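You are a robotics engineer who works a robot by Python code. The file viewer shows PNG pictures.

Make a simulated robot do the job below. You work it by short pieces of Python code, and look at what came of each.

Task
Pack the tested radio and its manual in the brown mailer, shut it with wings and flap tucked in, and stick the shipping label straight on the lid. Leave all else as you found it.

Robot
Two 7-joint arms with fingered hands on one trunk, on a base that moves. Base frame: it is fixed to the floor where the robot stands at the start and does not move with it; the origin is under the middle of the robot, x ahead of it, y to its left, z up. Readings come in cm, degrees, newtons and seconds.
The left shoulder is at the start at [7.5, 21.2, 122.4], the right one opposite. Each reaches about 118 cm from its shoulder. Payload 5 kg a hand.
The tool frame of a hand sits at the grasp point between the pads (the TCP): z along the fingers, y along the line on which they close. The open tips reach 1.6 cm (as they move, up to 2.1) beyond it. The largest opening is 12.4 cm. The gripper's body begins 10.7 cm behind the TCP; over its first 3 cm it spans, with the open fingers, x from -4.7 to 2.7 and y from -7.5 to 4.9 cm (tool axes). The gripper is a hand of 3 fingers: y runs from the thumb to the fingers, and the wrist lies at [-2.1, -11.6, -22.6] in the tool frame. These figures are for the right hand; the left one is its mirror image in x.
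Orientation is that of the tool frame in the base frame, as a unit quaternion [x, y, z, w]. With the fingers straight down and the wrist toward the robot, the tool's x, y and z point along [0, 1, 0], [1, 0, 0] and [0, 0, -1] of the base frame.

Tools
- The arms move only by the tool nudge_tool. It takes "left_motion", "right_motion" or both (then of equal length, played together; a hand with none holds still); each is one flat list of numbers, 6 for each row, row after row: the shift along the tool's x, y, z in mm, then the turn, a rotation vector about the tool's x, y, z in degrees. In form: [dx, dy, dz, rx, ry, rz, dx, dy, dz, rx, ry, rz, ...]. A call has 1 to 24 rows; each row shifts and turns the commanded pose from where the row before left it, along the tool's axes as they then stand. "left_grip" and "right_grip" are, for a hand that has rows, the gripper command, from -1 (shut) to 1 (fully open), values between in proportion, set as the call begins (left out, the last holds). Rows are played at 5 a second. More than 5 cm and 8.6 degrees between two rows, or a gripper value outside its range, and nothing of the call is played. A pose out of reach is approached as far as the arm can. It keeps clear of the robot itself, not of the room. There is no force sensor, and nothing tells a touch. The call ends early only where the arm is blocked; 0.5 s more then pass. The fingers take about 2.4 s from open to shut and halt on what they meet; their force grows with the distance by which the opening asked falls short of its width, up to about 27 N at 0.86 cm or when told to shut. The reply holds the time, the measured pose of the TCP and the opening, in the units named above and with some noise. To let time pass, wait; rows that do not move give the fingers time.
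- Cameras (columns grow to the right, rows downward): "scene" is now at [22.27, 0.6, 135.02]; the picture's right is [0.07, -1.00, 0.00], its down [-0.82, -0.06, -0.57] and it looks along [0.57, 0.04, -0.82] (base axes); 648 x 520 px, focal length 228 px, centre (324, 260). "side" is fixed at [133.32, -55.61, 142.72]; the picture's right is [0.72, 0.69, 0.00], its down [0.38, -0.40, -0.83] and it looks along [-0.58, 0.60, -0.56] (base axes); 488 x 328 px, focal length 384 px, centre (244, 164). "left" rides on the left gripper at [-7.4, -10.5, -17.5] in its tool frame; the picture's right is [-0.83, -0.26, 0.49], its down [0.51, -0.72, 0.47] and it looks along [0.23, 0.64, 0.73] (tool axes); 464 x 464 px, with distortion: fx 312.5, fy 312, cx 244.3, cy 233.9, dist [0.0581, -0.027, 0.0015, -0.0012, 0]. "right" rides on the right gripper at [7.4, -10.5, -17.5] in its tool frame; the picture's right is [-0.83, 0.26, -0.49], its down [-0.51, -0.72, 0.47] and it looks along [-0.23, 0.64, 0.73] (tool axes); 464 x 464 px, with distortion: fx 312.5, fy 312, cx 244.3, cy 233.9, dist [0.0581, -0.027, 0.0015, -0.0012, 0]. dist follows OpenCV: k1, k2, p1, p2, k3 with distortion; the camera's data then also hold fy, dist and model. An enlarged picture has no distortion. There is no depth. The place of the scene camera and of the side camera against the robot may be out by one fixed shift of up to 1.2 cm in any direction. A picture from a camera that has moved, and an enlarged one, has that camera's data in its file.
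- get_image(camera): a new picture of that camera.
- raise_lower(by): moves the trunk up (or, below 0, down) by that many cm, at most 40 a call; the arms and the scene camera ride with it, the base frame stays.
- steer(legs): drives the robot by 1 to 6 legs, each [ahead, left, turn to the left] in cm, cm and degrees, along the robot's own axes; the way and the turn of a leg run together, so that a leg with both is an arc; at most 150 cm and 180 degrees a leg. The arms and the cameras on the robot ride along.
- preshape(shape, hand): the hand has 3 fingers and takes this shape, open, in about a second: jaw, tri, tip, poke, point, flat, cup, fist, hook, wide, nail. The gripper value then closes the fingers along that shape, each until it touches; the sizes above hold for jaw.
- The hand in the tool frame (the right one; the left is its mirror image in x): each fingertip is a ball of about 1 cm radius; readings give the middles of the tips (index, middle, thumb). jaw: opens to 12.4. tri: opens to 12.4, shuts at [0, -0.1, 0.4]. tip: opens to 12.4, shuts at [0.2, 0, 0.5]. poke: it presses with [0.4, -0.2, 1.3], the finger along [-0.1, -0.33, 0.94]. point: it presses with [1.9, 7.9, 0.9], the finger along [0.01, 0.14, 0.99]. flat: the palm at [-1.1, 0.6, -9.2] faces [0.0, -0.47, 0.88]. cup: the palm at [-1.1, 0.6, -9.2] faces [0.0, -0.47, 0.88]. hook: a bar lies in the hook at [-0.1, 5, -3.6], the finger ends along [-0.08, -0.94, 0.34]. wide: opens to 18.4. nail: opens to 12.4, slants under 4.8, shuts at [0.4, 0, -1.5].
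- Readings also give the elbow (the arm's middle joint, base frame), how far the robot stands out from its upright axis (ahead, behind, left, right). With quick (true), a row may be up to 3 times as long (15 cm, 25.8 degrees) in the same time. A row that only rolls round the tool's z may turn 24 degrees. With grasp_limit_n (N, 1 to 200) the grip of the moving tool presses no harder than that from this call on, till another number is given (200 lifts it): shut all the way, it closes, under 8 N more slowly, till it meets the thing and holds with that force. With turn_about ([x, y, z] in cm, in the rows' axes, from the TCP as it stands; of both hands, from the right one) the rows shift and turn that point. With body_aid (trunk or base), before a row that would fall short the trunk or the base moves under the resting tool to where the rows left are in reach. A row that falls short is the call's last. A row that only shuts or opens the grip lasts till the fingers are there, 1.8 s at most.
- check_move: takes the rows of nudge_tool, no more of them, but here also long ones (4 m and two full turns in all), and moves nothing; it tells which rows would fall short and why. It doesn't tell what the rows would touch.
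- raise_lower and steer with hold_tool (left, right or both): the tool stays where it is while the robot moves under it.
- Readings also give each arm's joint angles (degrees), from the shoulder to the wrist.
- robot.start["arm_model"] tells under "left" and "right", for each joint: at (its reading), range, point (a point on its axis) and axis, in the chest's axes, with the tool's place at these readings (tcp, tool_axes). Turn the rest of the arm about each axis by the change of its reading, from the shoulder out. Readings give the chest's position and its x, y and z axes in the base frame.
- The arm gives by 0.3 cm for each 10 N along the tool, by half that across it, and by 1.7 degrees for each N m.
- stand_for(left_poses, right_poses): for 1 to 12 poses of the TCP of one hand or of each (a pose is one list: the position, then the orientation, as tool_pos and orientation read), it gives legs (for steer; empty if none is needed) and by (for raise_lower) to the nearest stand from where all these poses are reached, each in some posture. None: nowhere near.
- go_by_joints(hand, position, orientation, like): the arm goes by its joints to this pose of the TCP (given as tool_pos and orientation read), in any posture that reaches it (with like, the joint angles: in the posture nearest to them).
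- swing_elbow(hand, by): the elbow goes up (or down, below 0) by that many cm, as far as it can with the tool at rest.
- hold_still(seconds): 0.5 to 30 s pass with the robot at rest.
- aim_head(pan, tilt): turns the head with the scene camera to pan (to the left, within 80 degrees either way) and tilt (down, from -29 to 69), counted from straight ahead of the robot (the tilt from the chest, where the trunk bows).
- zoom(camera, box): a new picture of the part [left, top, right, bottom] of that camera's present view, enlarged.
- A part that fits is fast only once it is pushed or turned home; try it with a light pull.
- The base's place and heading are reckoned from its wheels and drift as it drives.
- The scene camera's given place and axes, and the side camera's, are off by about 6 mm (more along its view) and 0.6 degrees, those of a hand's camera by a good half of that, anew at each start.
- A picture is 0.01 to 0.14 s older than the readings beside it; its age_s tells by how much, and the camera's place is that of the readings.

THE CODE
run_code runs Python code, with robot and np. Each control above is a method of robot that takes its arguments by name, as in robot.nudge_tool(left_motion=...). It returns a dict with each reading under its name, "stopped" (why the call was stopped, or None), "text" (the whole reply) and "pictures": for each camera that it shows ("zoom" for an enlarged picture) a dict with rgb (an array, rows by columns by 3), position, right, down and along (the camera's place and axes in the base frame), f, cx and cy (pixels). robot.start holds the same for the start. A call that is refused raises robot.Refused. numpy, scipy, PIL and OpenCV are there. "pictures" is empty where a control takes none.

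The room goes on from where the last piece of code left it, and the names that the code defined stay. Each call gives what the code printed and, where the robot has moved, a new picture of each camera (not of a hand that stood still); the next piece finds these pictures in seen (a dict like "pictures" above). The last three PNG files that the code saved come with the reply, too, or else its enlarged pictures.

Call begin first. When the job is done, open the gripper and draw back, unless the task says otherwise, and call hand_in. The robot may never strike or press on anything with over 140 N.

Request:
begin()

```text
The code runs in /workdir/runs/start0.
time: 0.0
left_tool_pos: [76.64, 32.33, 101.66]
left_orientation: [0.707, 0.707, 0.0, 0.0]
left_gripper_width: 12.37
left_shape: jaw
left_fingertips: [[-0.92, 7.05, 0.4], [1.56, 7.16, 0.5], [0.01, -7.26, 0.18]]
left_joint angles: [67.0, 13.3, 6.3, 109.3, 14.0, -111.9, -1.5]
left_elbow: [39.5, 32.66, 88.2]
right_tool_pos: [65.08, -36.58, 104.24]
right_orientation: [0.707, 0.707, 0.0, 0.0]
right_gripper_width: 12.35
right_shape: jaw
right_fingertips: [[0.94, 7.07, 0.42], [-1.61, 7.21, 0.46], [0.01, -7.15, 0.23]]
right_joint angles: [5.0, 117.6, 16.0, 124.4, 72.0, -44.0, 60.7]
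right_elbow: [20.05, -63.16, 142.32]
trunk travel left (down, up): [-41.9, 14.5]
robot x, y, heading: [0.15, -0.36, -0.2]
stands out: [86.2, 26.4, 41.6, 72.8]
chest position: [5.75, 0.03, 123.25]
chest axes: [[0.8798, 0.0, -0.4754], [0.0, 1.0, 0.0], [0.4754, 0.0, 0.8798]]
head pan, tilt: [4.2, 55.3]
at 0 s; pictures: scene, right, left, side
```

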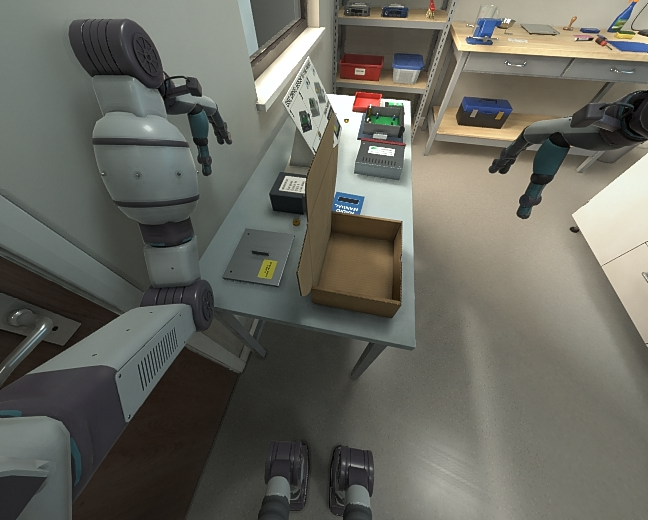

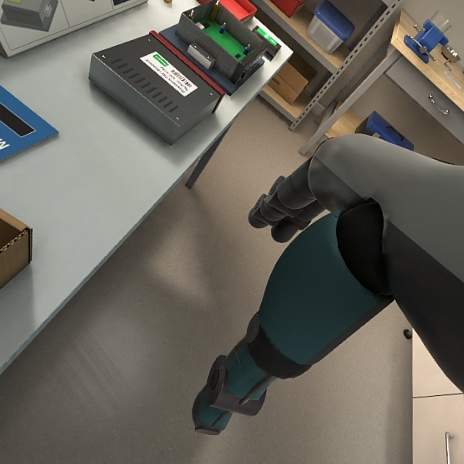

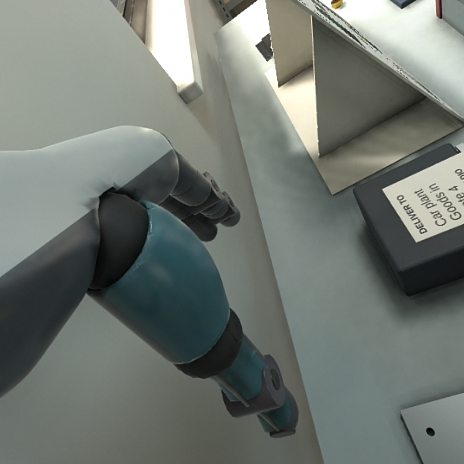

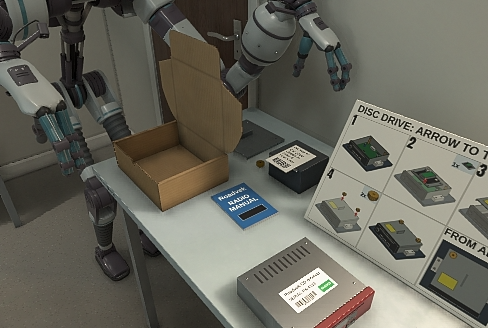

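```python
import numpy as np, cv2, json
from PIL import Image
print(robot.start.keys())
print(robot.start['arm_model'])
def save(p,name):
    Image.fromarray(p['rgb']).save(name)
r=robot.zoom(camera='scene',box=[200,140,440,340]); save(r['pictures']['zoom'],'z1.png')
print({k:v for k,v in r['pictures']['zoom'].items() if k!='rgb'}, r['pictures']['zoom']['rgb'].shape)
r=robot.zoom(camera='scene',box=[270,50,430,190]); save(r['pictures']['zoom'],'z2.png')
r=robot.zoom(camera='side',box=[90,15,340,235]); save(r['pictures']['zoom'],'z3.png')
```

```text
dict_keys(['stopped', 'text', 'time', 'left_tool_pos', 'left_orientation', 'left_gripper_width', 'left_shape', 'left_fingertips', 'left_joint angles', 'left_elbow', 'right_tool_pos', 'right_orientation', 'right_gripper_width', 'right_shape', 'right_fingertips', 'right_joint angles', 'right_elbow', 'trunk travel left (down, up)', 'robot x, y, heading', 'stands out', 'chest position', 'chest axes', 'head pan, tilt', 'pictures', 'arm_model'])
{'left': {'at': [67.0, 13.26, 6.27, 109.33, 14.02, -111.86, -1.51], 'range': [[-66.0, 170.0], [-23.0, 147.0], [-147.0, 147.0], [2.0, 144.0], [-164.0, 164.0], [-115.0, 115.0], [-172.0, 172.0]], 'point': [[2.0, 12.79, 0.0], [2.0, 21.17, 0.0], [14.86, 24.46, -5.46], [46.17, 32.53, -14.88], [50.32, 33.78, -0.95], [51.77, 34.51, 29.03], [56.77, 34.51, 26.74]], 'axis': [[0.0, -1.0, 0.0], [0.3908, 0.0, 0.9205], [-0.8959, -0.2294, 0.3803], [0.2526, -0.9675, 0.0115], [-0.0481, -0.0244, -0.9985], [0.0109, -0.9997, 0.0239], [-0.9091, 0.0001, 0.4166]], 'slides': [False, False, False, False, False, False, False], 'tcp': [72.67, 32.37, 14.69], 'tool_axes': [[0.0, 1.0, 0.0], [0.8798, 0.0, 0.4753], [0.4753, 0.0, -0.8798]]}, 'right': {'at': [5.03, 117.6, 16.01, 124.43, 71.98, -44.01, 60.74], 'range': [[-66.0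, 170.0], [-23.0, 147.0], [-147.0, 147.0], [2.0, 144.0], [-164.0, 164.0], [-115.0, 115.0], [-172.0, 172.0]], 'point': [[2.0, -12.8, 0.0], [2.0, -21.17, 0.0], [1.42, -33.89, 6.62], [3.42, -63.11, 23.26], [16.43, -56.9, 25.42], [40.31, -38.69, 25.71], [45.31, -38.69, 23.42]], 'axis': [[0.0, -1.0, 0.0], [-0.9961, 0.0, -0.0877], [-0.0406, -0.8862, 0.4616], [-0.3495, 0.4454, 0.8243], [0.795, 0.6065, 0.0094], [0.3633, -0.4885, 0.7933], [0.9093, 0.0004, -0.4162]], 'slides': [False, False, False, False, False, False, False], 'tcp': [61.22, -36.55, 11.38], 'tool_axes': [[-0.0005, 1.0, -0.0002], [0.8796, 0.0005, 0.4758], [0.4758, 0.0001, -0.8796]]}}
{'position': array([ 22.27,   0.6 , 135.02]), 'right': array([ 0.0728, -0.9974,  0.    ]), 'down': array([-0.8195, -0.0598, -0.57  ]), 'along': array([ 0.5685,  0.0415, -0.8217]), 'f': 594.1, 'cx': 334.4, 'cy': 312.0, 'age_s': 0.087} (520, 648, 3)
at 0 s; pictures: z1.png, z2.png, z3.png
```

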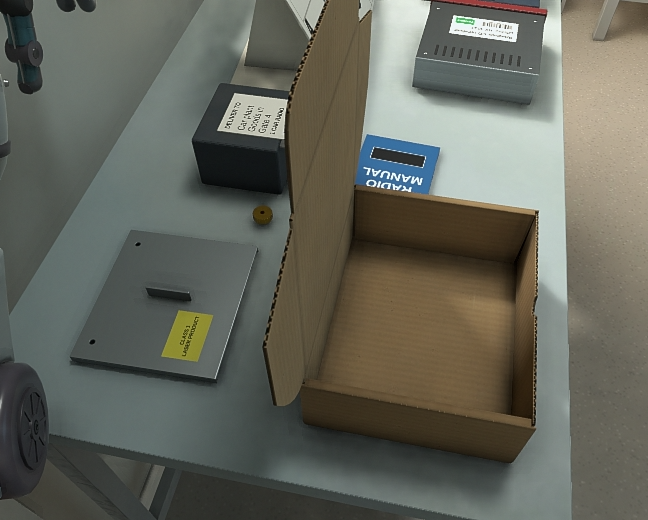

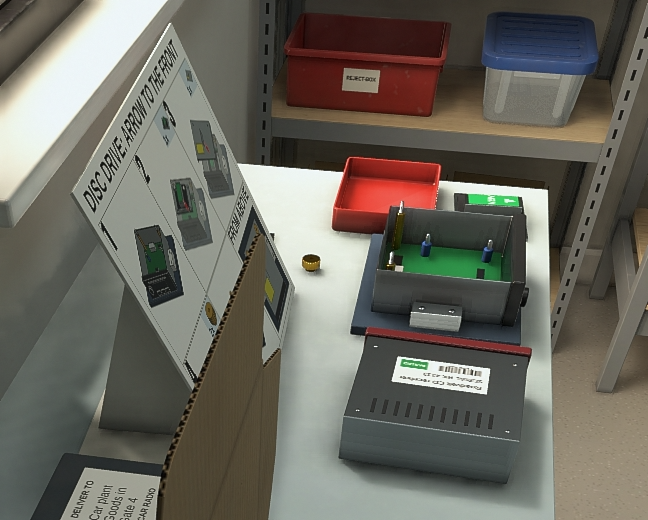

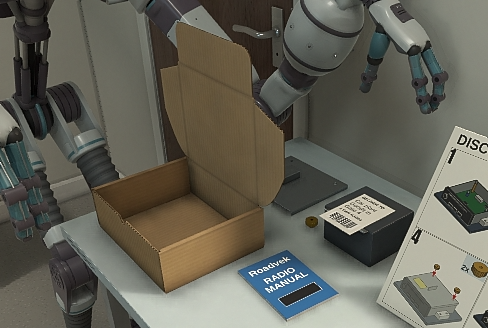

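```python
def Z(cam,box,name=None):
    r=robot.zoom(camera=cam,box=[int(b) for b in box]); p=r['pictures']['zoom']
    if name: save(p,name)
    return p
zs1=Z('side',[250,130,345,200],'z1.png')
zs2=Z('side',[225,225,385,328],'z2.png')
zs3=Z('side',[100,100,250,215],'z3.png')
```

```text
at 0 s; pictures: z1.png, z2.png, z3.png
```

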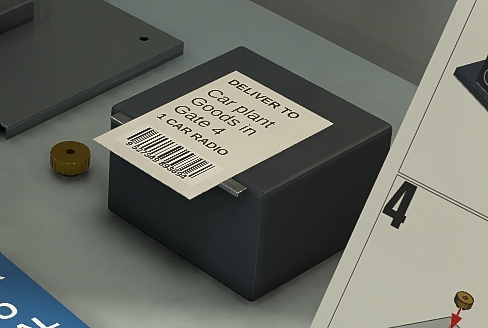

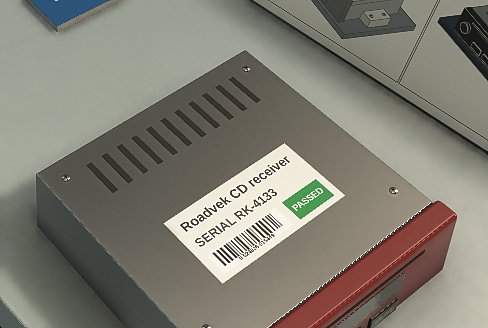

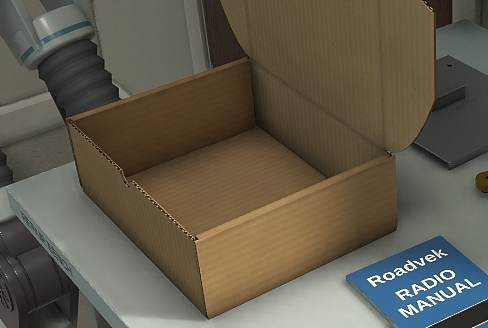

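```python
zs4=Z('side',[140,20,260,160],'z1.png')
zl1=Z('left',[330,120,464,310],'z2.png')
zs5=Z('side',[300,90,488,328],'z3.png')
```

```text
at 0 s; pictures: z1.png, z2.png, z3.png
```

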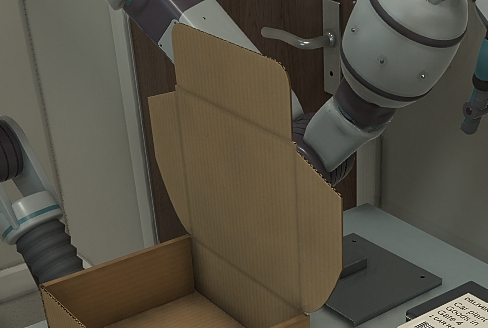

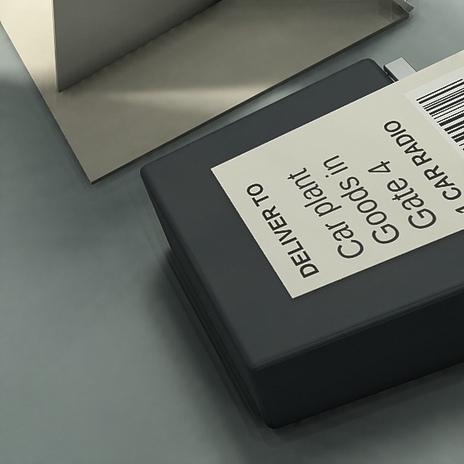

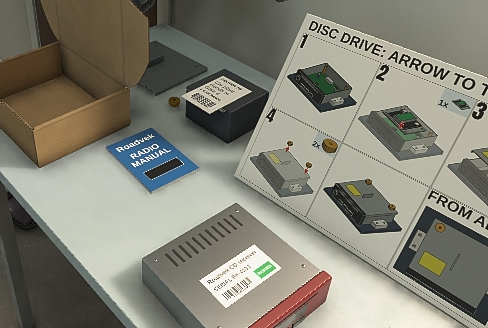

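```python
def ray(p,uv):
    u,v=uv
    if 'dist' in p and p['dist'] is not None and np.any(p['dist']):
        K=np.array([[p['f'],0,p['cx']],[0,p.get('fy',p['f']),p['cy']],[0,0,1]])
        x,y=cv2.undistortPoints(np.array([[[u,v]]],float),K,np.array(p['dist'],float))[0,0]
    else:
        x=(u-p['cx'])/p['f']; y=(v-p['cy'])/p.get('fy',p['f'])
    d=np.array(p['along'])+x*np.array(p['right'])+y*np.array(p['down'])
    return np.array(p['position'],float), d/np.linalg.norm(d)
def tri(*obs):
    A=np.zeros((3,3));b=np.zeros(3);rs=[]
    for p,uv in obs:
        o,d=ray(p,uv);M=np.eye(3)-np.outer(d,d);A+=M;b+=M@o;rs.append((o,M))
    X=np.linalg.solve(A,b)
    return X.round(2), round(max(np.linalg.norm(M@(X-o)) for o,M in rs),2)
def onz(p,uv,z):
    o,d=ray(p,uv); return (o+d*(z-o[2])/d[2]).round(2)
def onplane(p,uv,P,n):
    o,d=ray(p,uv); n=np.array(n,float); return (o+d*((np.array(P)-o)@n)/(d@n)).round(2)
def proj(p,X):
    X=np.atleast_2d(np.array(X,float))-np.array(p['position'])
    c=np.stack([X@np.array(p['right']),X@np.array(p['down']),X@np.array(p['along'])],1)
    K=np.array([[p['f'],0,p['cx']],[0,p.get('fy',p['f']),p['cy']],[0,0,1]],float)
    d=np.array(p['dist'],float) if p.get('dist') is not None else np.zeros(5)
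    return cv2.projectPoints(c,np.zeros(3),np.zeros(3),K,d)[0][:,0,:]
sc1=Z('scene',[200,140,440,340]); sc2=Z('scene',[270,50,430,190])
print({k:v for k,v in robot.start['pictures']['left'].items() if k!='rgb'})
print('rim near-front',tri((sc1,(535,428)),(zs3,(67,120))))
print('rim far-front',tri((sc1,(538,210)),(zs3,(196,238))))
print('rim near-back',tri((sc1,(303,385)),(zs3,(249,58))))
print('rim far-back',tri((sc1,(355,186)),(zs3,(394,153))))
print('manual', tri((sc1,(440,148)),(zs5,(150,192))), tri((sc1,(367,135)),(zs5,(198,170))))
print('radio', tri((sc1,(416,58)),(zs2,(245,50))), tri((sc1,(541,74)),(zs2,(36,173))))
print('radio far', tri((sc2,(367,329)),(zs2,(442,201))))
print('label', tri((sc1,(235,92)),(zs1,(333,123))), tri((sc1,(217,130)),(zs1,(236,71))))
print('knob', tri((sc1,(262,213)),(zs1,(70,152))))
print('lid top', tri((sc1,(372,12)),(zs4,(341,197))), tri((sc1,(264,345)),(zs4,(149,97))))
```

```text
{'position': array([ 66.15,  25.09, 119.17]), 'right': array([-0.2617, -0.8299, -0.4926]), 'down': array([-0.7209,  0.5075, -0.472 ]), 'along': array([ 0.6417,  0.2316, -0.7311]), 'f': 312.5, 'cx': 244.3, 'cy': 233.9, 'fy': 312.0, 'dist': array([ 0.0581, -0.027 ,  0.0015, -0.0012,  0.    ]), 'model': 'radial', 'age_s': 0.087}
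rim near-front (array([ 43.72, -14.59,  88.82]), np.float64(0.01))
rim far-front (array([ 68.89, -17.65,  89.14]), np.float64(0.16))
rim near-back (array([46.34,  5.27, 88.99]), np.float64(0.21))
rim far-back (array([71.35,  2.23, 89.18]), np.float64(0.43))
manual (array([87.92, -8.95, 81.13]), np.float64(0.16)) (array([90.07,  1.06, 80.98]), np.float64(0.1))
radio (array([102.16,  -5.14,  85.55]), np.float64(0.34)) (array([ 99.25, -22.54,  85.67]), np.float64(0.36))
radio far (array([118.28,  -7.76,  86.2 ]), np.float64(0.28))
label (array([88.23, 18.45, 88.42]), np.float64(0.27)) (array([80.73, 19.41, 88.28]), np.float64(0.27))
knob (array([73.23, 13.43, 82.05]), np.float64(0.25))
lid top (array([ 77.44,   1.34, 105.47]), np.float64(0.37)) (array([ 40.05,   6.06, 105.6 ]), np.float64(0.08))
at 0 s; pictures: 011_zoom.png, 012_zoom.png
```

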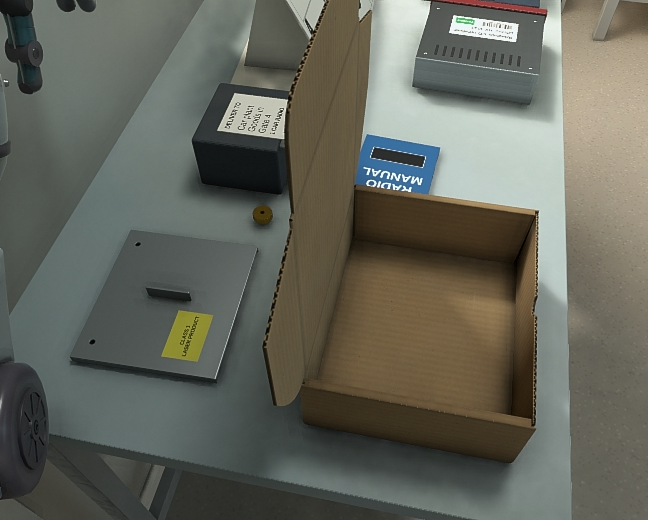

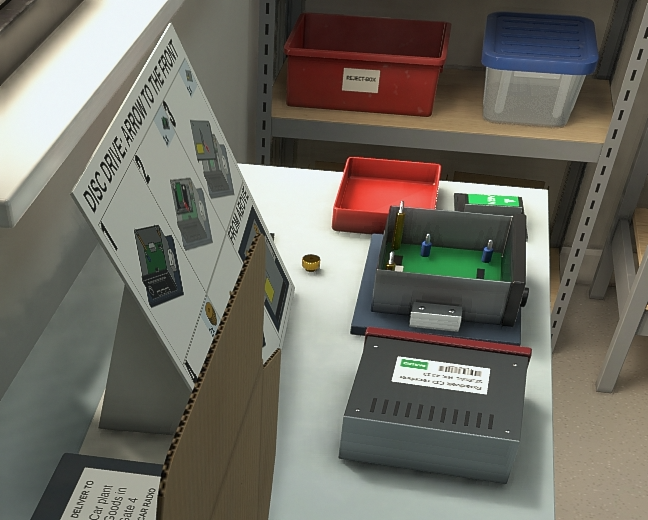

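```python
P0=robot.start['pictures']
s=P0['scene']
for n,uv in dict(c1=(415,347),c2=(411,101),c3=(328,95),c4=(205,300)).items(): print(n,onz(s,uv,80.5))
print('cab',onz(s,(575,232),0),onz(s,(648,370),0),'bench',onz(s,(426,154),0),onz(s,(580,170),0),'legs',onz(s,(354,378),0),onz(s,(264,357),0))
r=robot.aim_head(pan=-60,tilt=45); a=robot.get_image(camera='scene')['pictures']['scene']; save(a,'z1.png')
r=robot.aim_head(pan=-80,tilt=60); b=robot.get_image(camera='scene')['pictures']['scene']; save(b,'z2.png')
r=robot.aim_head(pan=60,tilt=45); c=robot.get_image(camera='scene')['pictures']['scene']; save(c,'z3.png')
print(r['text'])
r=robot.aim_head(pan=0,tilt=50)
```

```text
c1 [ 37.25 -19.27  80.5 ]
c2 [171.88 -37.45  80.5 ]
c3 [176.69   9.54  80.5 ]
c4 [45.17 33.17 80.5 ]
cab [ 156.76 -187.38    0.  ] [  56.42 -172.05    0.  ] bench [259.99 -90.5    0.  ] [ 242.22 -237.33    0.  ] legs [ 41.   -13.96   0.  ] [47.85 35.89  0.  ]
time: 5.6
left_tool_pos: [76.64, 32.33, 101.66]
left_orientation: [0.707, 0.707, 0.0, 0.0]
left_gripper_width: 12.37
left_shape: jaw
left_fingertips: [[-0.92, 7.05, 0.4], [1.56, 7.16, 0.5], [0.01, -7.26, 0.18]]
left_joint angles: [67.0, 13.3, 6.3, 109.3, 14.0, -111.9, -1.5]
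left_elbow: [39.5, 32.66, 88.2]
right_tool_pos: [65.08, -36.58, 104.24]
right_orientation: [0.707, 0.707, 0.0, 0.0]
right_gripper_width: 12.37
right_shape: jaw
right_fingertips: [[0.94, 7.07, 0.42], [-1.61, 7.21, 0.46], [0.01, -7.15, 0.23]]
right_joint angles: [5.0, 117.6, 16.0, 124.4, 72.0, -44.0, 60.7]
right_elbow: [20.05, -63.16, 142.32]
trunk travel left (down, up): [-41.9, 14.5]
robot x, y, heading: [0.15, -0.36, -0.2]
stands out: [86.2, 26.4, 41.6, 72.8]
chest position: [5.75, 0.03, 123.25]
chest axes: [[0.8798, 0.0, -0.4754], [0.0, 1.0, 0.0], [0.4754, 0.0, 0.8798]]
head pan, tilt: [59.9, 44.9]
at 7 s; pictures: scene, side, z1.png, z2.png, z3.png
```

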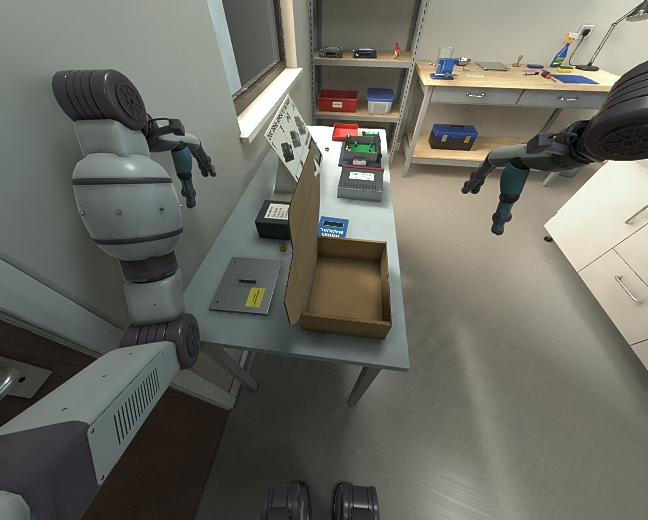

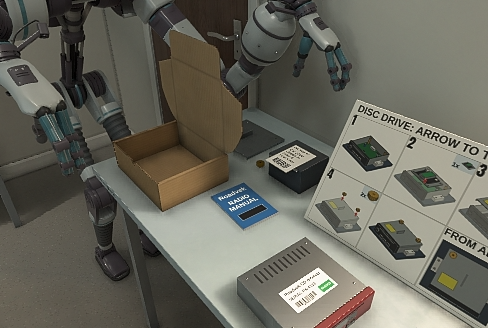

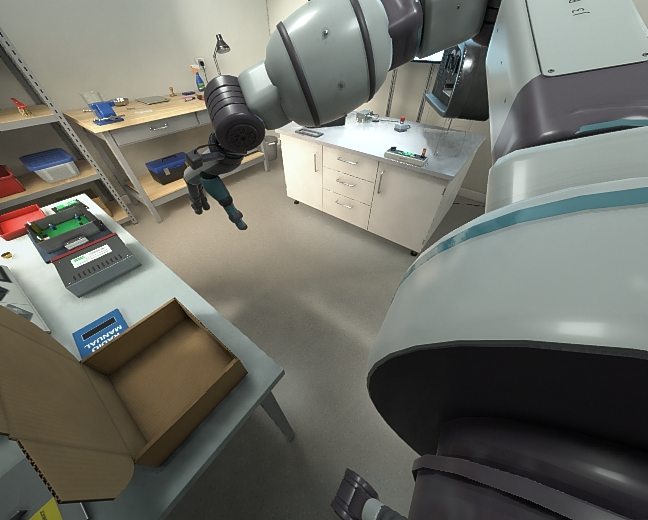

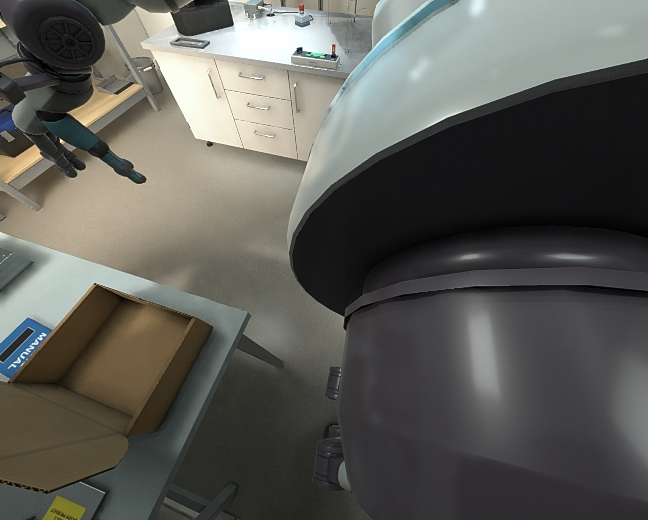

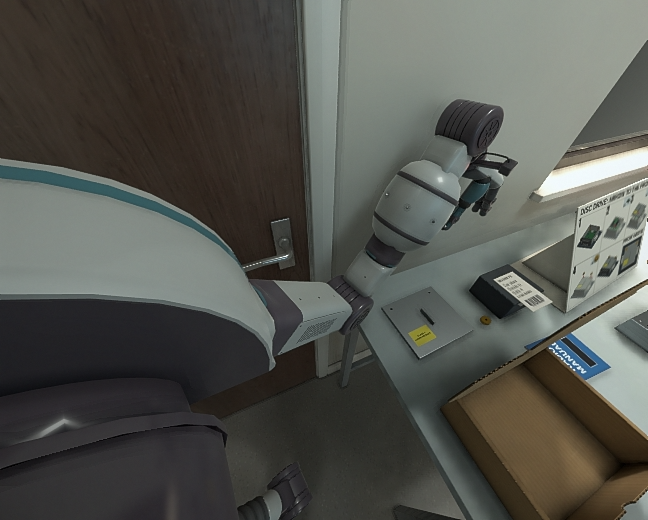

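```python
from scipy.spatial.transform import Rotation as Rot, Slerp
sd=P0['side']
for uv in [(20,197),(60,187),(20,222)]: print(onz(sd,uv,0))
print('wall',onz(c,(318,378),0),onz(c,(215,418),0))
AM=robot.start['arm_model']
ST={}
def upd(r):
    for k,v in r.items():
        if k not in('pictures','text'): ST[k]=v
    return r
upd(r)
def fk_chest(h,q):
    m=AM[h]; R=np.eye(3); t=np.zeros(3); pts=[]; axs=[]
    for i in range(7):
        p=R@np.array(m['point'][i])+t; a=R@np.array(m['axis'][i]); a/=np.linalg.norm(a)
        pts.append(p); axs.append(a)
        Ri=Rot.from_rotvec(a*np.radians(q[i]-m['at'][i])).as_matrix()
        R=Ri@R; t=Ri@(t-p)+p
    return R@np.array(m['tcp'])+t, R@np.array(m['tool_axes']).T, np.array(pts), np.array(axs)
def fk(h,q,chest=None):
    cp,ca=chest if chest is not None else (np.array(ST['chest position']),np.array(ST['chest axes']).T)
    p,R,pts,axs=fk_chest(h,q)
    return ca@p+cp, ca@R, pts@ca.T+cp, axs@ca.T
for h in('left','right'):
    p,R,pts,_=fk(h,ST[h+'_joint angles']); print(p,'\n',R.round(2),'\n',pts.round(1))
print(robot.check_move(left_motion=[0,0,-250,0,0,0])['text'])
```

```text
[-86.13 -18.76   0.  ]
[-78.63   2.03   0.  ]
[-63.45 -27.15   0.  ]
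wall [37.83 47.69  0.  ] [-15.79  57.17   0.  ]
[ 76.65358322  32.47242371 101.61061217] 
 [[-0.  1. -0.]
 [ 1.  0.  0.]
 [ 0. -0. -1.]] 
 [[  7.5  12.8 122.3]
 [  7.5  21.2 122.3]
 [ 16.2  24.5 111.4]
 [ 39.3  32.6  88.2]
 [ 49.6  33.9  98.5]
 [ 65.1  34.6 124.2]
 [ 68.4  34.6 119.8]]
[ 65.02523401 -36.5428011  104.12740809] 
 [[-0.  1. -0.]
 [ 1.  0. -0.]
 [-0. -0. -1.]] 
 [[  7.5 -12.8 122.3]
 [  7.5 -21.1 122.3]
 [ 10.1 -33.9 128.4]
 [ 19.8 -63.1 142.1]
 [ 32.3 -56.9 137.8]
 [ 53.5 -38.7 126.7]
 [ 56.8 -38.7 122.3]]
every row is in reach
left fingertips at the last pose, as now bent (base frame): [[83.8, 31.5, 126.3], [83.8, 34.0, 126.2], [69.5, 32.4, 126.5]]
at 7 s; pictures: scene, side
```

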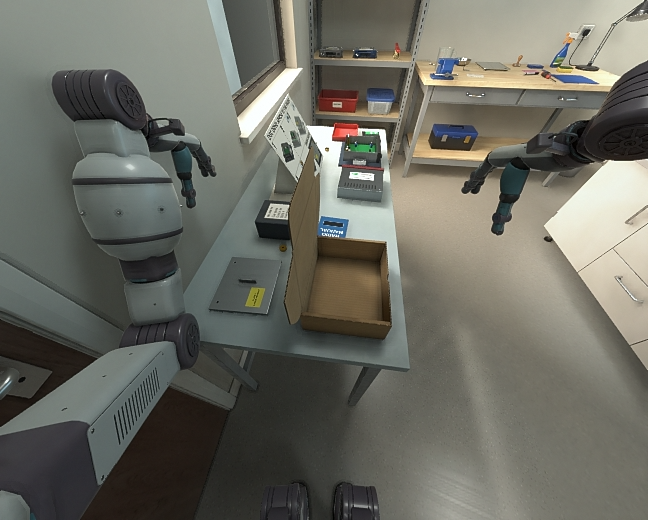

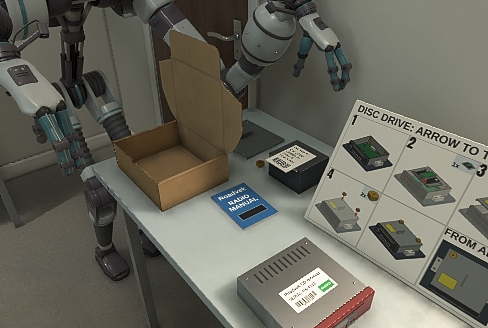

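```python
CMD={}
def pose(h): return np.array(ST[h+'_tool_pos'],float), Rot.from_quat(ST[h+'_orientation']).as_matrix()
def sync(hs=('left','right')):
    for h in ([hs] if isinstance(hs,str) else hs): CMD[h]=pose(h)
def brief(hs=('left','right')):
    for h in ([hs] if isinstance(hs,str) else hs):
        p,R=pose(h); e=p-CMD[h][0]; er=np.degrees(Rot.from_matrix(R@CMD[h][1].T).as_rotvec())
        print(h,'pos',p,'err',e.round(2),er.round(1),'w',ST[h+'_gripper_width'],'q',ST[h+'_joint angles'],'elb',ST[h+'_elbow'])
    print(' t',ST['time'],'stopped',ST['stopped'],'chest',ST['chest position'])
def rows_from(p,R,poses):
    out=[]
    for p2,R2 in poses:
        out.append(np.r_[R.T@(p2-p)*10, np.degrees(Rot.from_matrix(R.T@R2).as_rotvec())]); p,R=p2,R2
    return np.array(out)
def nsteps(a,b,step,ang):
    return max(1,int(np.ceil(max(np.linalg.norm(b[0]-a[0])/step, np.degrees(Rot.from_matrix(a[1].T@b[1]).magnitude())/ang)-1e-6)))
def interp(a,b,n):
    rv=Rot.from_matrix(a[1].T@b[1]).as_rotvec()
    return [(a[0]+(b[0]-a[0])*k/n, a[1]@Rot.from_rotvec(rv*k/n).as_matrix()) for k in range(1,n+1)]
def play(left=None,right=None,lg=None,rg=None,show=True,**kw):
    seq={h:s for h,s in(('left',left),('right',right)) if s is not None}
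    n=len(next(iter(seq.values()))); r=None
    for i in range(0,n,24):
        args=dict(kw)
        for h,s in seq.items():
            args[h+'_motion']=[float(x) for x in rows_from(*CMD[h],s[i:i+24]).ravel()]
            g=lg if h=='left' else rg
            if g is not None: args[h+'_grip']=float(g)
        r=upd(robot.nudge_tool(**args))
        for h,s in seq.items(): CMD[h]=s[i:i+24][-1]
        if r['stopped']:
            print('STOPPED',r['stopped']); print(r['text'][:400]); brief(list(seq)); sync(list(seq)); raise RuntimeError('stopped')
    if show: brief(list(seq))
    return r
def tgt(h,t):
    p,R=t
    return (CMD[h][0] if p is None else np.array(p,float), CMD[h][1] if R is None else np.array(R,float))
def mv(left=None,right=None,step=3.0,ang=6.0,**kw):
    T={h:tgt(h,t) for h,t in(('left',left),('right',right)) if t is not None}
    n=max(nsteps(CMD[h],t,step,ang) for h,t in T.items())
    return play(**{h:interp(CMD[h],t,n) for h,t in T.items()},**kw)
def rel(h,d,**kw): return mv(**{h:(CMD[h][0]+np.array(d,float),None)},**kw)
def chk(h,ts):
    ts=[tgt(h,t) for t in ts]
    print(robot.check_move(**{h+'_motion':[float(x) for x in rows_from(*CMD[h],ts).ravel()]})['text'])
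def G(w): return float(np.clip(2*w/12.4-1,-1,1))
def img(cam,name=None):
    p=robot.get_image(camera=cam)['pictures'][cam]
    if name: save(p,name)
    return p
upd(robot.raise_lower(by=14)); sync(); brief(); print(ST['chest axes'],ST['stands out'],ST['trunk travel left (down, up)'])
```

```text
left pos [ 76.74  32.1  115.24] err [0. 0. 0.] [0. 0. 0.] w 12.37 q [50.5, 17.9, -0.8, 98.2, 18.2, -103.2, 3.2] elb [34.31, 36.05, 106.31]
right pos [ 65.2  -36.66 117.86] err [0. 0. 0.] [0. 0. 0.] w 12.37 q [-25.1, 125.4, 19.9, 115.0, 75.3, -37.0, 60.2] elb [19.3, -59.61, 159.82]
 t 9.6 stopped None chest [-0.98, -0.22, 137.69]
[[0.9899, 0.0002, -0.1417], [0.0, 1.0, 0.0012], [0.1417, -0.0012, 0.9899]] [86.4, 26.0, 43.0, 69.3] [-55.9, 0.5]
at 10 s; pictures: scene, right, left, side
```

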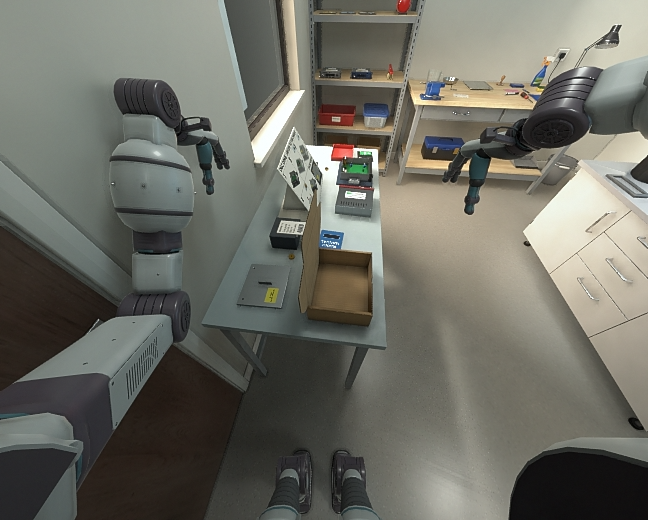

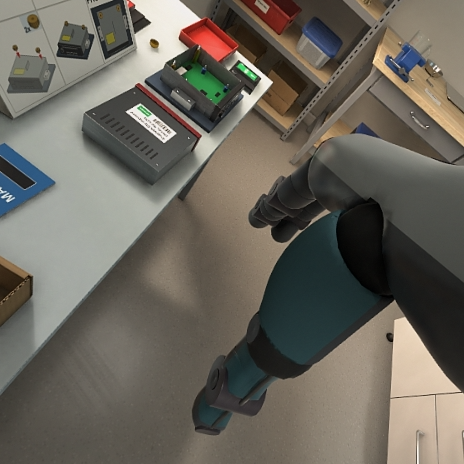

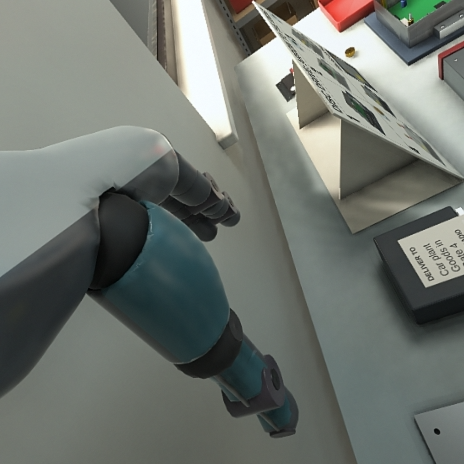

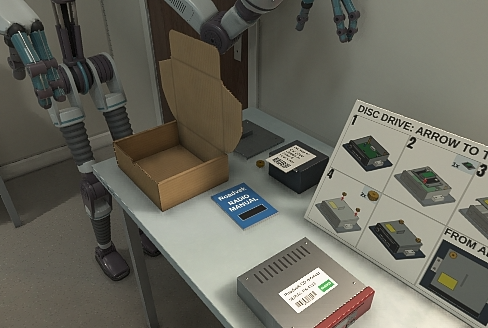

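```python
mv(left=((72,28,130),None))
r=upd(robot.steer(legs=[[-14,-3,0]])); sync(); brief(); print(ST['robot x, y, heading'],ST['stands out'])
print(fk('left',ST['left_joint angles'])[2].round(1))
```

```text
STOPPED stopped in row 6 (left hand): the arm was blocked; the commanded pose is now the measured one
time: 11.1
left_tool_pos: [72.87, 29.07, 126.57]
left_orientation: [0.707, 0.707, 0.001, -0.001]
left_gripper_width: 12.37
left_shape: jaw
left_fingertips: [[-0.92, 7.05, 0.4], [1.62, 7.23, 0.51], [0.01, -7.26, 0.18]]
left_joint angles: [59.0, 20.3, -5.3, 103.8, 23.0, -115.0, 10.4]
left_elbow: [37.84, 37.4, 112.25]
right_tool_pos: [65.04, -36.65, 117.87]
right_orientation: [0.707, 0.708, 0.001, -0
left pos [ 72.87  29.07 126.57] err [ 0.87  1.07 -3.43] [-0.2 -0.5 -0. ] w 12.37 q [59.0, 20.3, -5.3, 103.8, 23.0, -115.0, 10.4] elb [37.84, 37.4, 112.25]
 t 11.1 stopped stopped in row 6 (left hand): the arm was blocked; the commanded pose is now the measured one chest [-1.24, -0.14, 137.87]
Traceback (most recent call last):
  File "code8", line 1, in <module>
    mv(left=((72,28,130),None))
    ~~^^^^^^^^^^^^^^^^^^^^^^^^^
  File "code7", line 41, in mv
    return play(**{h:interp(CMD[h],t,n) for h,t in T.items()},**kw)
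  File "code7", line 32, in play
    print('STOPPED',r['stopped']); print(r['text'][:400]); brief(list(seq)); sync(list(seq)); raise RuntimeError('stopped')
                                                                                              ^^^^^^^^^^^^^^^^^^^^^^^^^^^^^
RuntimeError: stopped
at 11 s; pictures: scene, left, side
```

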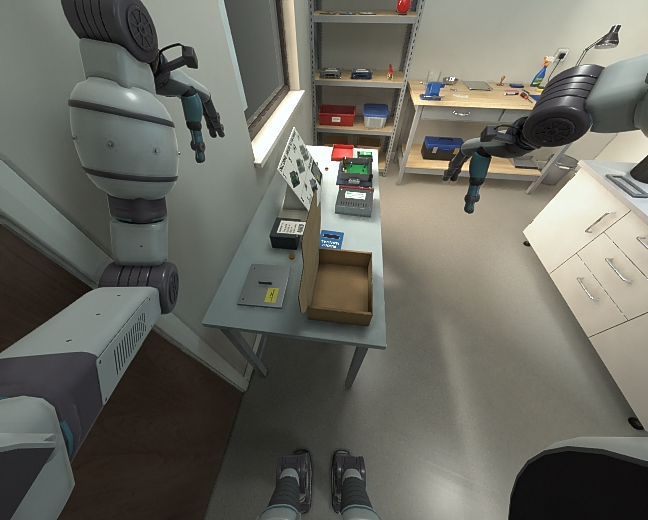

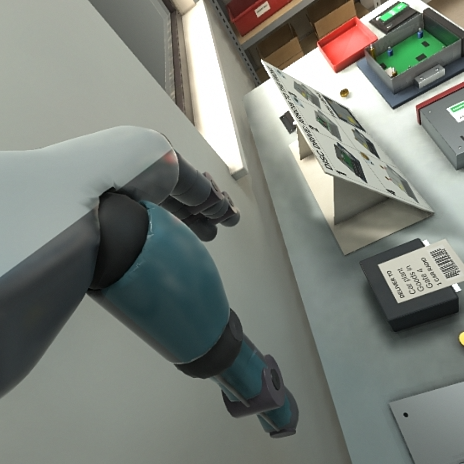

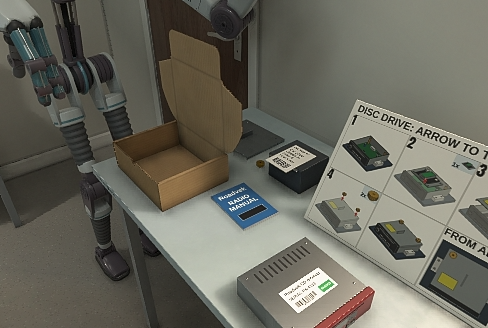

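```python
r=upd(robot.steer(legs=[[-16,-4,0],[0,-40,0]])); sync(); brief(); print(ST['robot x, y, heading'],ST['stands out'])
```

```text
left pos [ 56.92 -14.61 126.75] err [0. 0. 0.] [0. 0. 0.] w 12.37 q [59.1, 20.3, -5.3, 103.9, 23.0, -115.1, 10.5] elb [22.17, -6.07, 111.82]
right pos [ 49.06 -80.27 118.14] err [0. 0. 0.] [0. 0. 0.] w 12.37 q [-25.1, 125.4, 19.9, 115.0, 75.2, -36.9, 60.4] elb [3.34, -103.33, 159.65]
 t 16.1 stopped None chest [-17.1, -43.88, 137.73]
[-15.84, -43.76, -0.0] [82.4, 26.0, 45.1, 69.3]
at 16 s; pictures: scene, right, left, side
```

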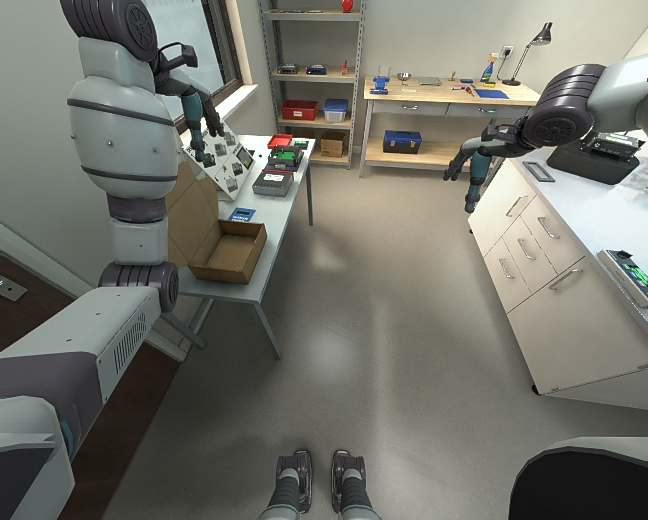

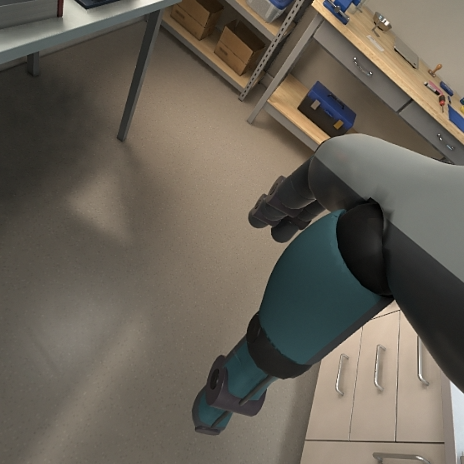

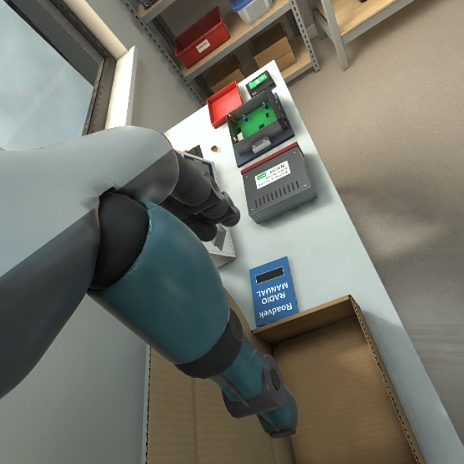

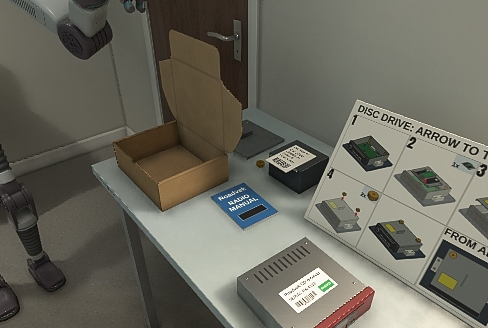

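```python
s=seen['scene']; print(onz(s,(535,392),0),onz(s,(470,233),0))
r=upd(robot.steer(legs=[[0,-36,0],[85,-10,0],[0,0,82.7]])); sync(); brief(); print(ST['robot x, y, heading'],ST['stands out'])
```

```text
[  23.22 -167.51    0.  ] [ 158.34 -184.64    0.  ]
left pos [ 50.48 -14.6  126.74] err [0. 0. 0.] [0. 0. 0.] w 12.37 q [59.1, 20.2, -5.3, 103.9, 23.0, -115.1, 10.5] elb [36.74, -47.36, 112.2]
right pos [114.33 -32.34 118.13] err [0. 0. 0.] [0. 0. 0.] w 12.37 q [-25.1, 125.4, 19.9, 115.0, 75.2, -36.9, 60.4] elb [129.91, -80.91, 159.62]
 t 27.7 stopped None chest [68.17, -92.15, 137.86]
[68.11, -91.59, 81.4] [82.4, 26.0, 45.2, 69.2]
at 28 s; pictures: scene, right, left, side
```

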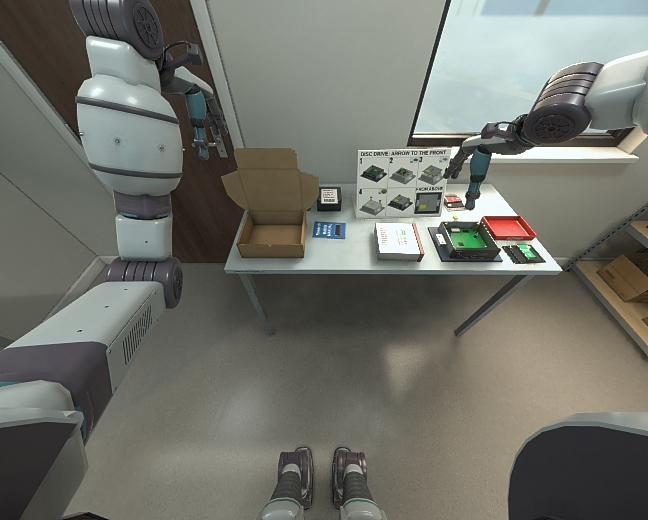

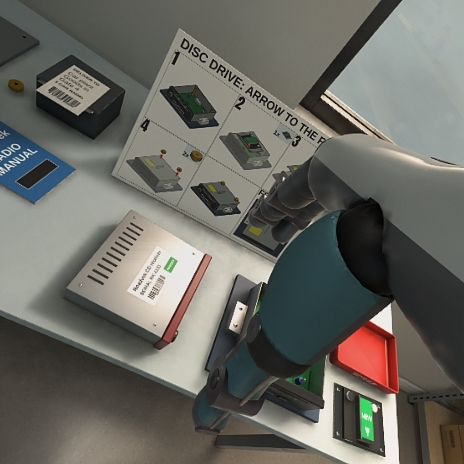

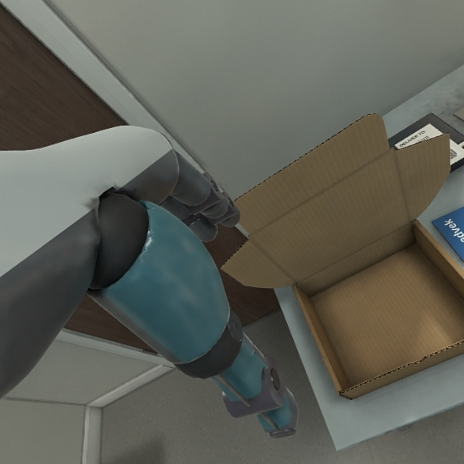

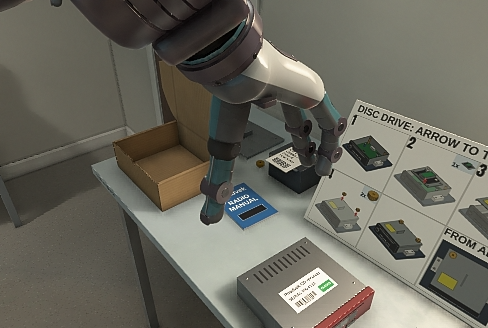

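```python
A1=Z('right',[50,195,230,365],'z1.png')
A2=Z('scene',[210,135,360,275],'z2.png')
A3=Z('left',[210,100,464,410],'z3.png')
A4=Z('scene',[360,205,450,277])
S0=dict(seen)
```

```text
at 28 s; pictures: z1.png, z2.png, z3.png
```

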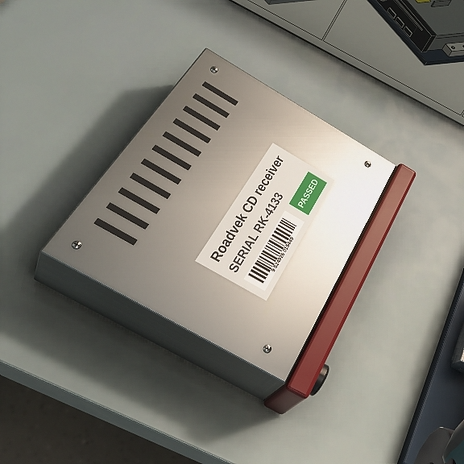

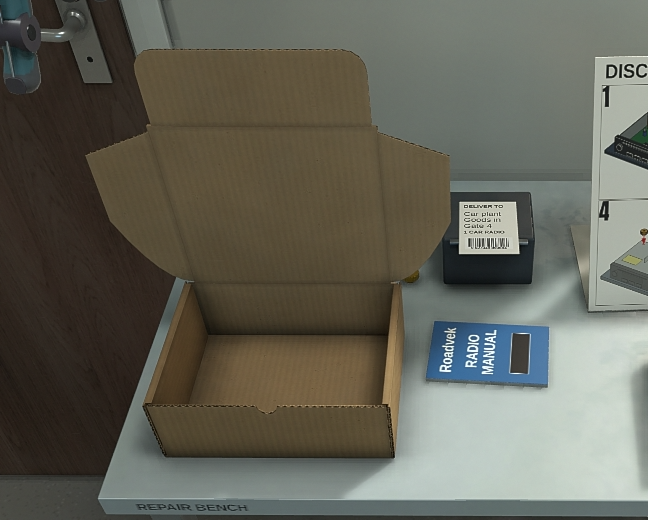

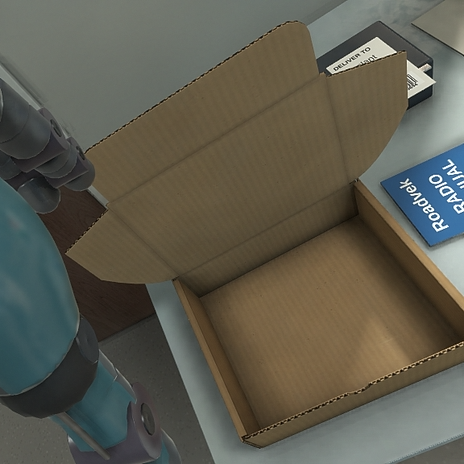

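```python
def show(name,*ps):
    for n,p in zip(name,ps): save(p,n)
pts={'rl_far':(206,48),'rl_near':(40,251),'bodyfront_far':(396,166),'bodyfront_near':(285,382),'f_far_in':(401,164),'f_far_out':(415,172),'f_near_in':(285,386),'f_near_out':(306,397)}
W={k:onz(A1,v,85.6) for k,v in pts.items()}
for k in W: print(k,W[k])
d=lambda a,b: np.linalg.norm(W[a]-W[b]).round(2)
print('width',d('rl_far','rl_near'),'depth',d('rl_far','bodyfront_far'),d('rl_near','bodyfront_near'),'fascia',d('f_far_out','f_near_out'),d('f_far_in','f_far_out'))
print('bottom near',onz(A1,(34,278),80.5),onz(A1,(279,413),80.5),'knob',onz(A1,(328,368),83),onz(A1,(316,393),83))
for n,a,b in [('FL',(143,404),(243,440)),('BL',(186,281),(172,281)),('BR',(401,283),(360,179)),('wingL',(86,155),(66,253)),('wingR',(450,155),(406,51)),('creaseL',(148,125),(106,207)),('creaseR',(377,126),(325,72))]:
    print(n,tri((A2,a),(A3,b)))
print('FR',onz(A2,(398,405),89),onz(A2,(143,404),89),'inner',onz(A2,(151,403),89),onz(A2,(384,404),89))
print('manual',[onz(A2,p,81) for p in[(434,321),(549,326),(548,385),(426,379)]])
print('label',[onz(A2,p,88.3) for p in[(459,201),(516,202),(519,254),(459,254)]])
print('table',onz(A2,(98,499),80.5),onz(A2,(640,501),80.5))
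save(A4,'z1.png')
```

```text
rl_far [104.71  -6.21  85.6 ]
rl_near [101.34 -23.39  85.6 ]
bodyfront_far [120.12  -9.24  85.6 ]
bodyfront_near [116.73 -26.35  85.6 ]
f_far_in [120.46  -8.91  85.6 ]
f_far_out [121.65  -9.09  85.6 ]
f_near_in [116.8  -26.58  85.6 ]
f_near_out [118.22 -26.84  85.6 ]
width 17.51 depth 15.71 15.67 fascia 18.08 1.2
bottom near [101.32 -23.23  80.5 ] [118.08 -26.8   80.5 ] knob [119.78 -23.94  83.  ] [119.44 -25.67  83.  ]
FL (array([ 46.47, -14.77,  90.81]), np.float64(0.27))
BL (array([49.43,  4.6 , 90.88]), np.float64(0.47))
BR (array([74.25,  1.12, 90.24]), np.float64(0.31))
wingL (array([ 43.52,   5.69, 106.72]), np.float64(0.31))
wingR (array([ 80.29,   0.52, 106.21]), np.float64(0.26))
creaseL (array([ 50.48,   4.72, 109.77]), np.float64(0.46))
creaseR (array([ 73.21,   1.72, 109.36]), np.float64(0.19))
FR [ 72.26 -17.06  89.  ] [ 46.06 -12.87  89.  ] inner [ 46.87 -12.85  89.  ] [ 70.83 -16.69  89.  ]
manual [array([78.56,  4.89, 81.  ]), array([92.93,  1.69, 81.  ]), array([90.55, -8.72, 81.  ]), array([76.27, -5.48, 81.  ])]
label [array([84.09, 20.04, 88.3 ]), array([91.57, 18.64, 88.3 ]), array([89.8 ,  7.35, 88.3 ]), array([82.4 ,  8.49, 88.3 ])]
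table [ 39.35 -17.82  80.5 ] [ 96.71 -26.94  80.5 ]
at 28 s; pictures: z1.png
```

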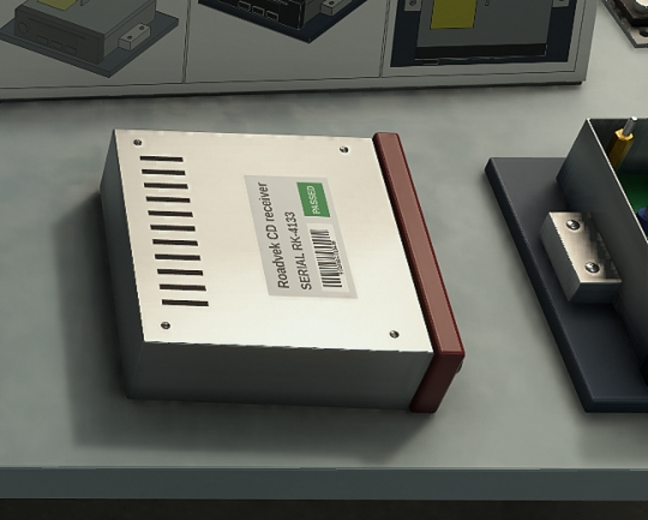

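```python
from scipy.optimize import least_squares
def frame(y,z):
    z=np.array(z,float); z/=np.linalg.norm(z); y=np.array(y,float); y-=z*(y@z); y/=np.linalg.norm(y)
    return np.stack([np.cross(y,z),y,z],1)
def Q(R): return [float(x) for x in Rot.from_matrix(R).as_quat()]
def ik(h,p,R,q0,w=0.002,chest=None):
    rng=np.array(AM[h]['range']); q0=np.clip(np.array(q0,float),rng[:,0]+3.1,rng[:,1]-3.1)
    def res(q):
        p2,R2,_,_=fk(h,q,chest)
        return np.r_[p2-p, 30*Rot.from_matrix(R2@R.T).as_rotvec(), w*(q-q0)]
    s=least_squares(res,q0,bounds=(rng[:,0]+3,rng[:,1]-3))
    return s.x, np.linalg.norm(s.fun[:6])
def iks(h,p,R,n=12,chest=None,seed=0):
    rng=np.array(AM[h]['range']); rs=np.random.RandomState(seed); out=[]
    for i in range(n):
        q,e=ik(h,np.array(p,float),R,rng[:,0]+(rng[:,1]-rng[:,0])*(0.2+0.6*rs.rand(7)),chest=chest)
        if e<0.1: out.append((min((q-rng[:,0]).min(),(rng[:,1]-q).min()),q,fk(h,q,chest)[2][3]))
    out.sort(key=lambda t:-t[0]); return out
def gj(h,p,R,like=None):
    kw={} if like is None else dict(like=[float(x) for x in like])
    r=upd(robot.go_by_joints(hand=h,position=[float(x) for x in p],orientation=Q(R),**kw)); sync(h); brief(h); return r
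Zu=np.array([0,0,1.]); 
hd=np.radians(ST['robot x, y, heading'][2]); F=np.array([np.cos(hd),np.sin(hd),0]); L=np.array([-F[1],F[0],0]); B=np.r_[ST['robot x, y, heading'][:2],0]
pL=B+60*F+36*L+126*Zu; RL=frame(F-0.6*L,-Zu)
for m,q,e in iks('left',pL,RL,20): print(round(m),q.round(0),e.round(0))
```

```text
29 [-14. 114.  22. 115. 108. -42.   2.] [  7. -70. 155.]
29 [-11. 117.  17. 115. 112. -39.  -0.] [  8. -70. 158.]
29 [ 61.  70. -31. 115.  84. -79.   6.] [  6. -64. 129.]
29 [ 60.  70. -31. 115.  84. -80.   6.] [  6. -64. 129.]
29 [ 54.  65. -20. 115.  81. -86.   6.] [  8. -63. 125.]
29 [ 56.  67. -24. 115.  82. -83.   6.] [  7. -63. 127.]
29 [ 63.  71. -34. 115.  85. -78.   7.] [  6. -65. 130.]
24 [ 51.  60. -14. 115.  78. -91.   5.] [ 10. -62. 122.]
11 [  48.   48.   -2.  115.   70. -104.    1.] [ 16. -58. 115.]
3 [  48.   39.    4.  115.   63. -112.   -3.] [ 21. -56. 112.]
3 [142. -20. 127. 115.  93.  74.  63.] [ 66. -55. 168.]
3 [ -7. 144.  -6. 115.  -9.  19. 132.] [ 22. -69. 174.]
3 [  48.   39.    4.  115.   63. -112.   -3.] [ 21. -56. 112.]
3 [  48.   39.    4.  115.   63. -112.   -3.] [ 21. -56. 112.]
3 [  48.   39.    4.  115.   63. -112.   -3.] [ 21. -56. 112.]
3 [142. -20. 127. 115.  93.  74.  63.] [ 66. -55. 168.]
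at 28 s; pictures: none, as the robot has not moved
```

```python
gj('left',pL,RL,like=[55,70,-25,115,83,-80,6])
U=np.array([0.987,-0.157,0]);U/=np.linalg.norm(U);V=np.cross(Zu,U)
Rw=frame(-U,-Zu)
pR=B+62*F-8*L+115*Zu
chk('right',[(pR,Rw)])
mv(right=(pR,Rw))
r=upd(robot.preshape(shape='wide',hand='right')); print(ST['right_fingertips'],ST['right_gripper_width'])
```

```text
left pos [ 41.45 -26.87 126.03] err [0. 0. 0.] [0. 0. 0.] w 12.37 q [57.1, 67.7, -25.1, 115.0, 82.5, -82.5, 6.4] elb [6.99, -63.36, 127.18]
 t 31.2 stopped None chest [68.15, -92.07, 137.78]
every row is in reach
right fingertips at the last pose, as now bent (base frame): [[78.1, -31.1, 114.5], [78.4, -28.6, 114.4], [92.3, -32.5, 114.7]]
right pos [ 85.29 -31.25 115.1 ] err [-0.    0.23  0.1 ] [ 0.2 -0.   0.3] w 12.37 q [-60.9, 136.4, 61.8, 103.3, 131.1, -46.2, -50.9] elb [125.01, -63.42, 149.25]
 t 34.6 stopped None chest [68.1, -92.07, 137.78]
[[0.89, 10.06, -1.76], [-1.55, 9.77, -1.5], [-0.02, -10.24, -1.87]] 18.1
at 35 s; pictures: scene, right, left, side
```

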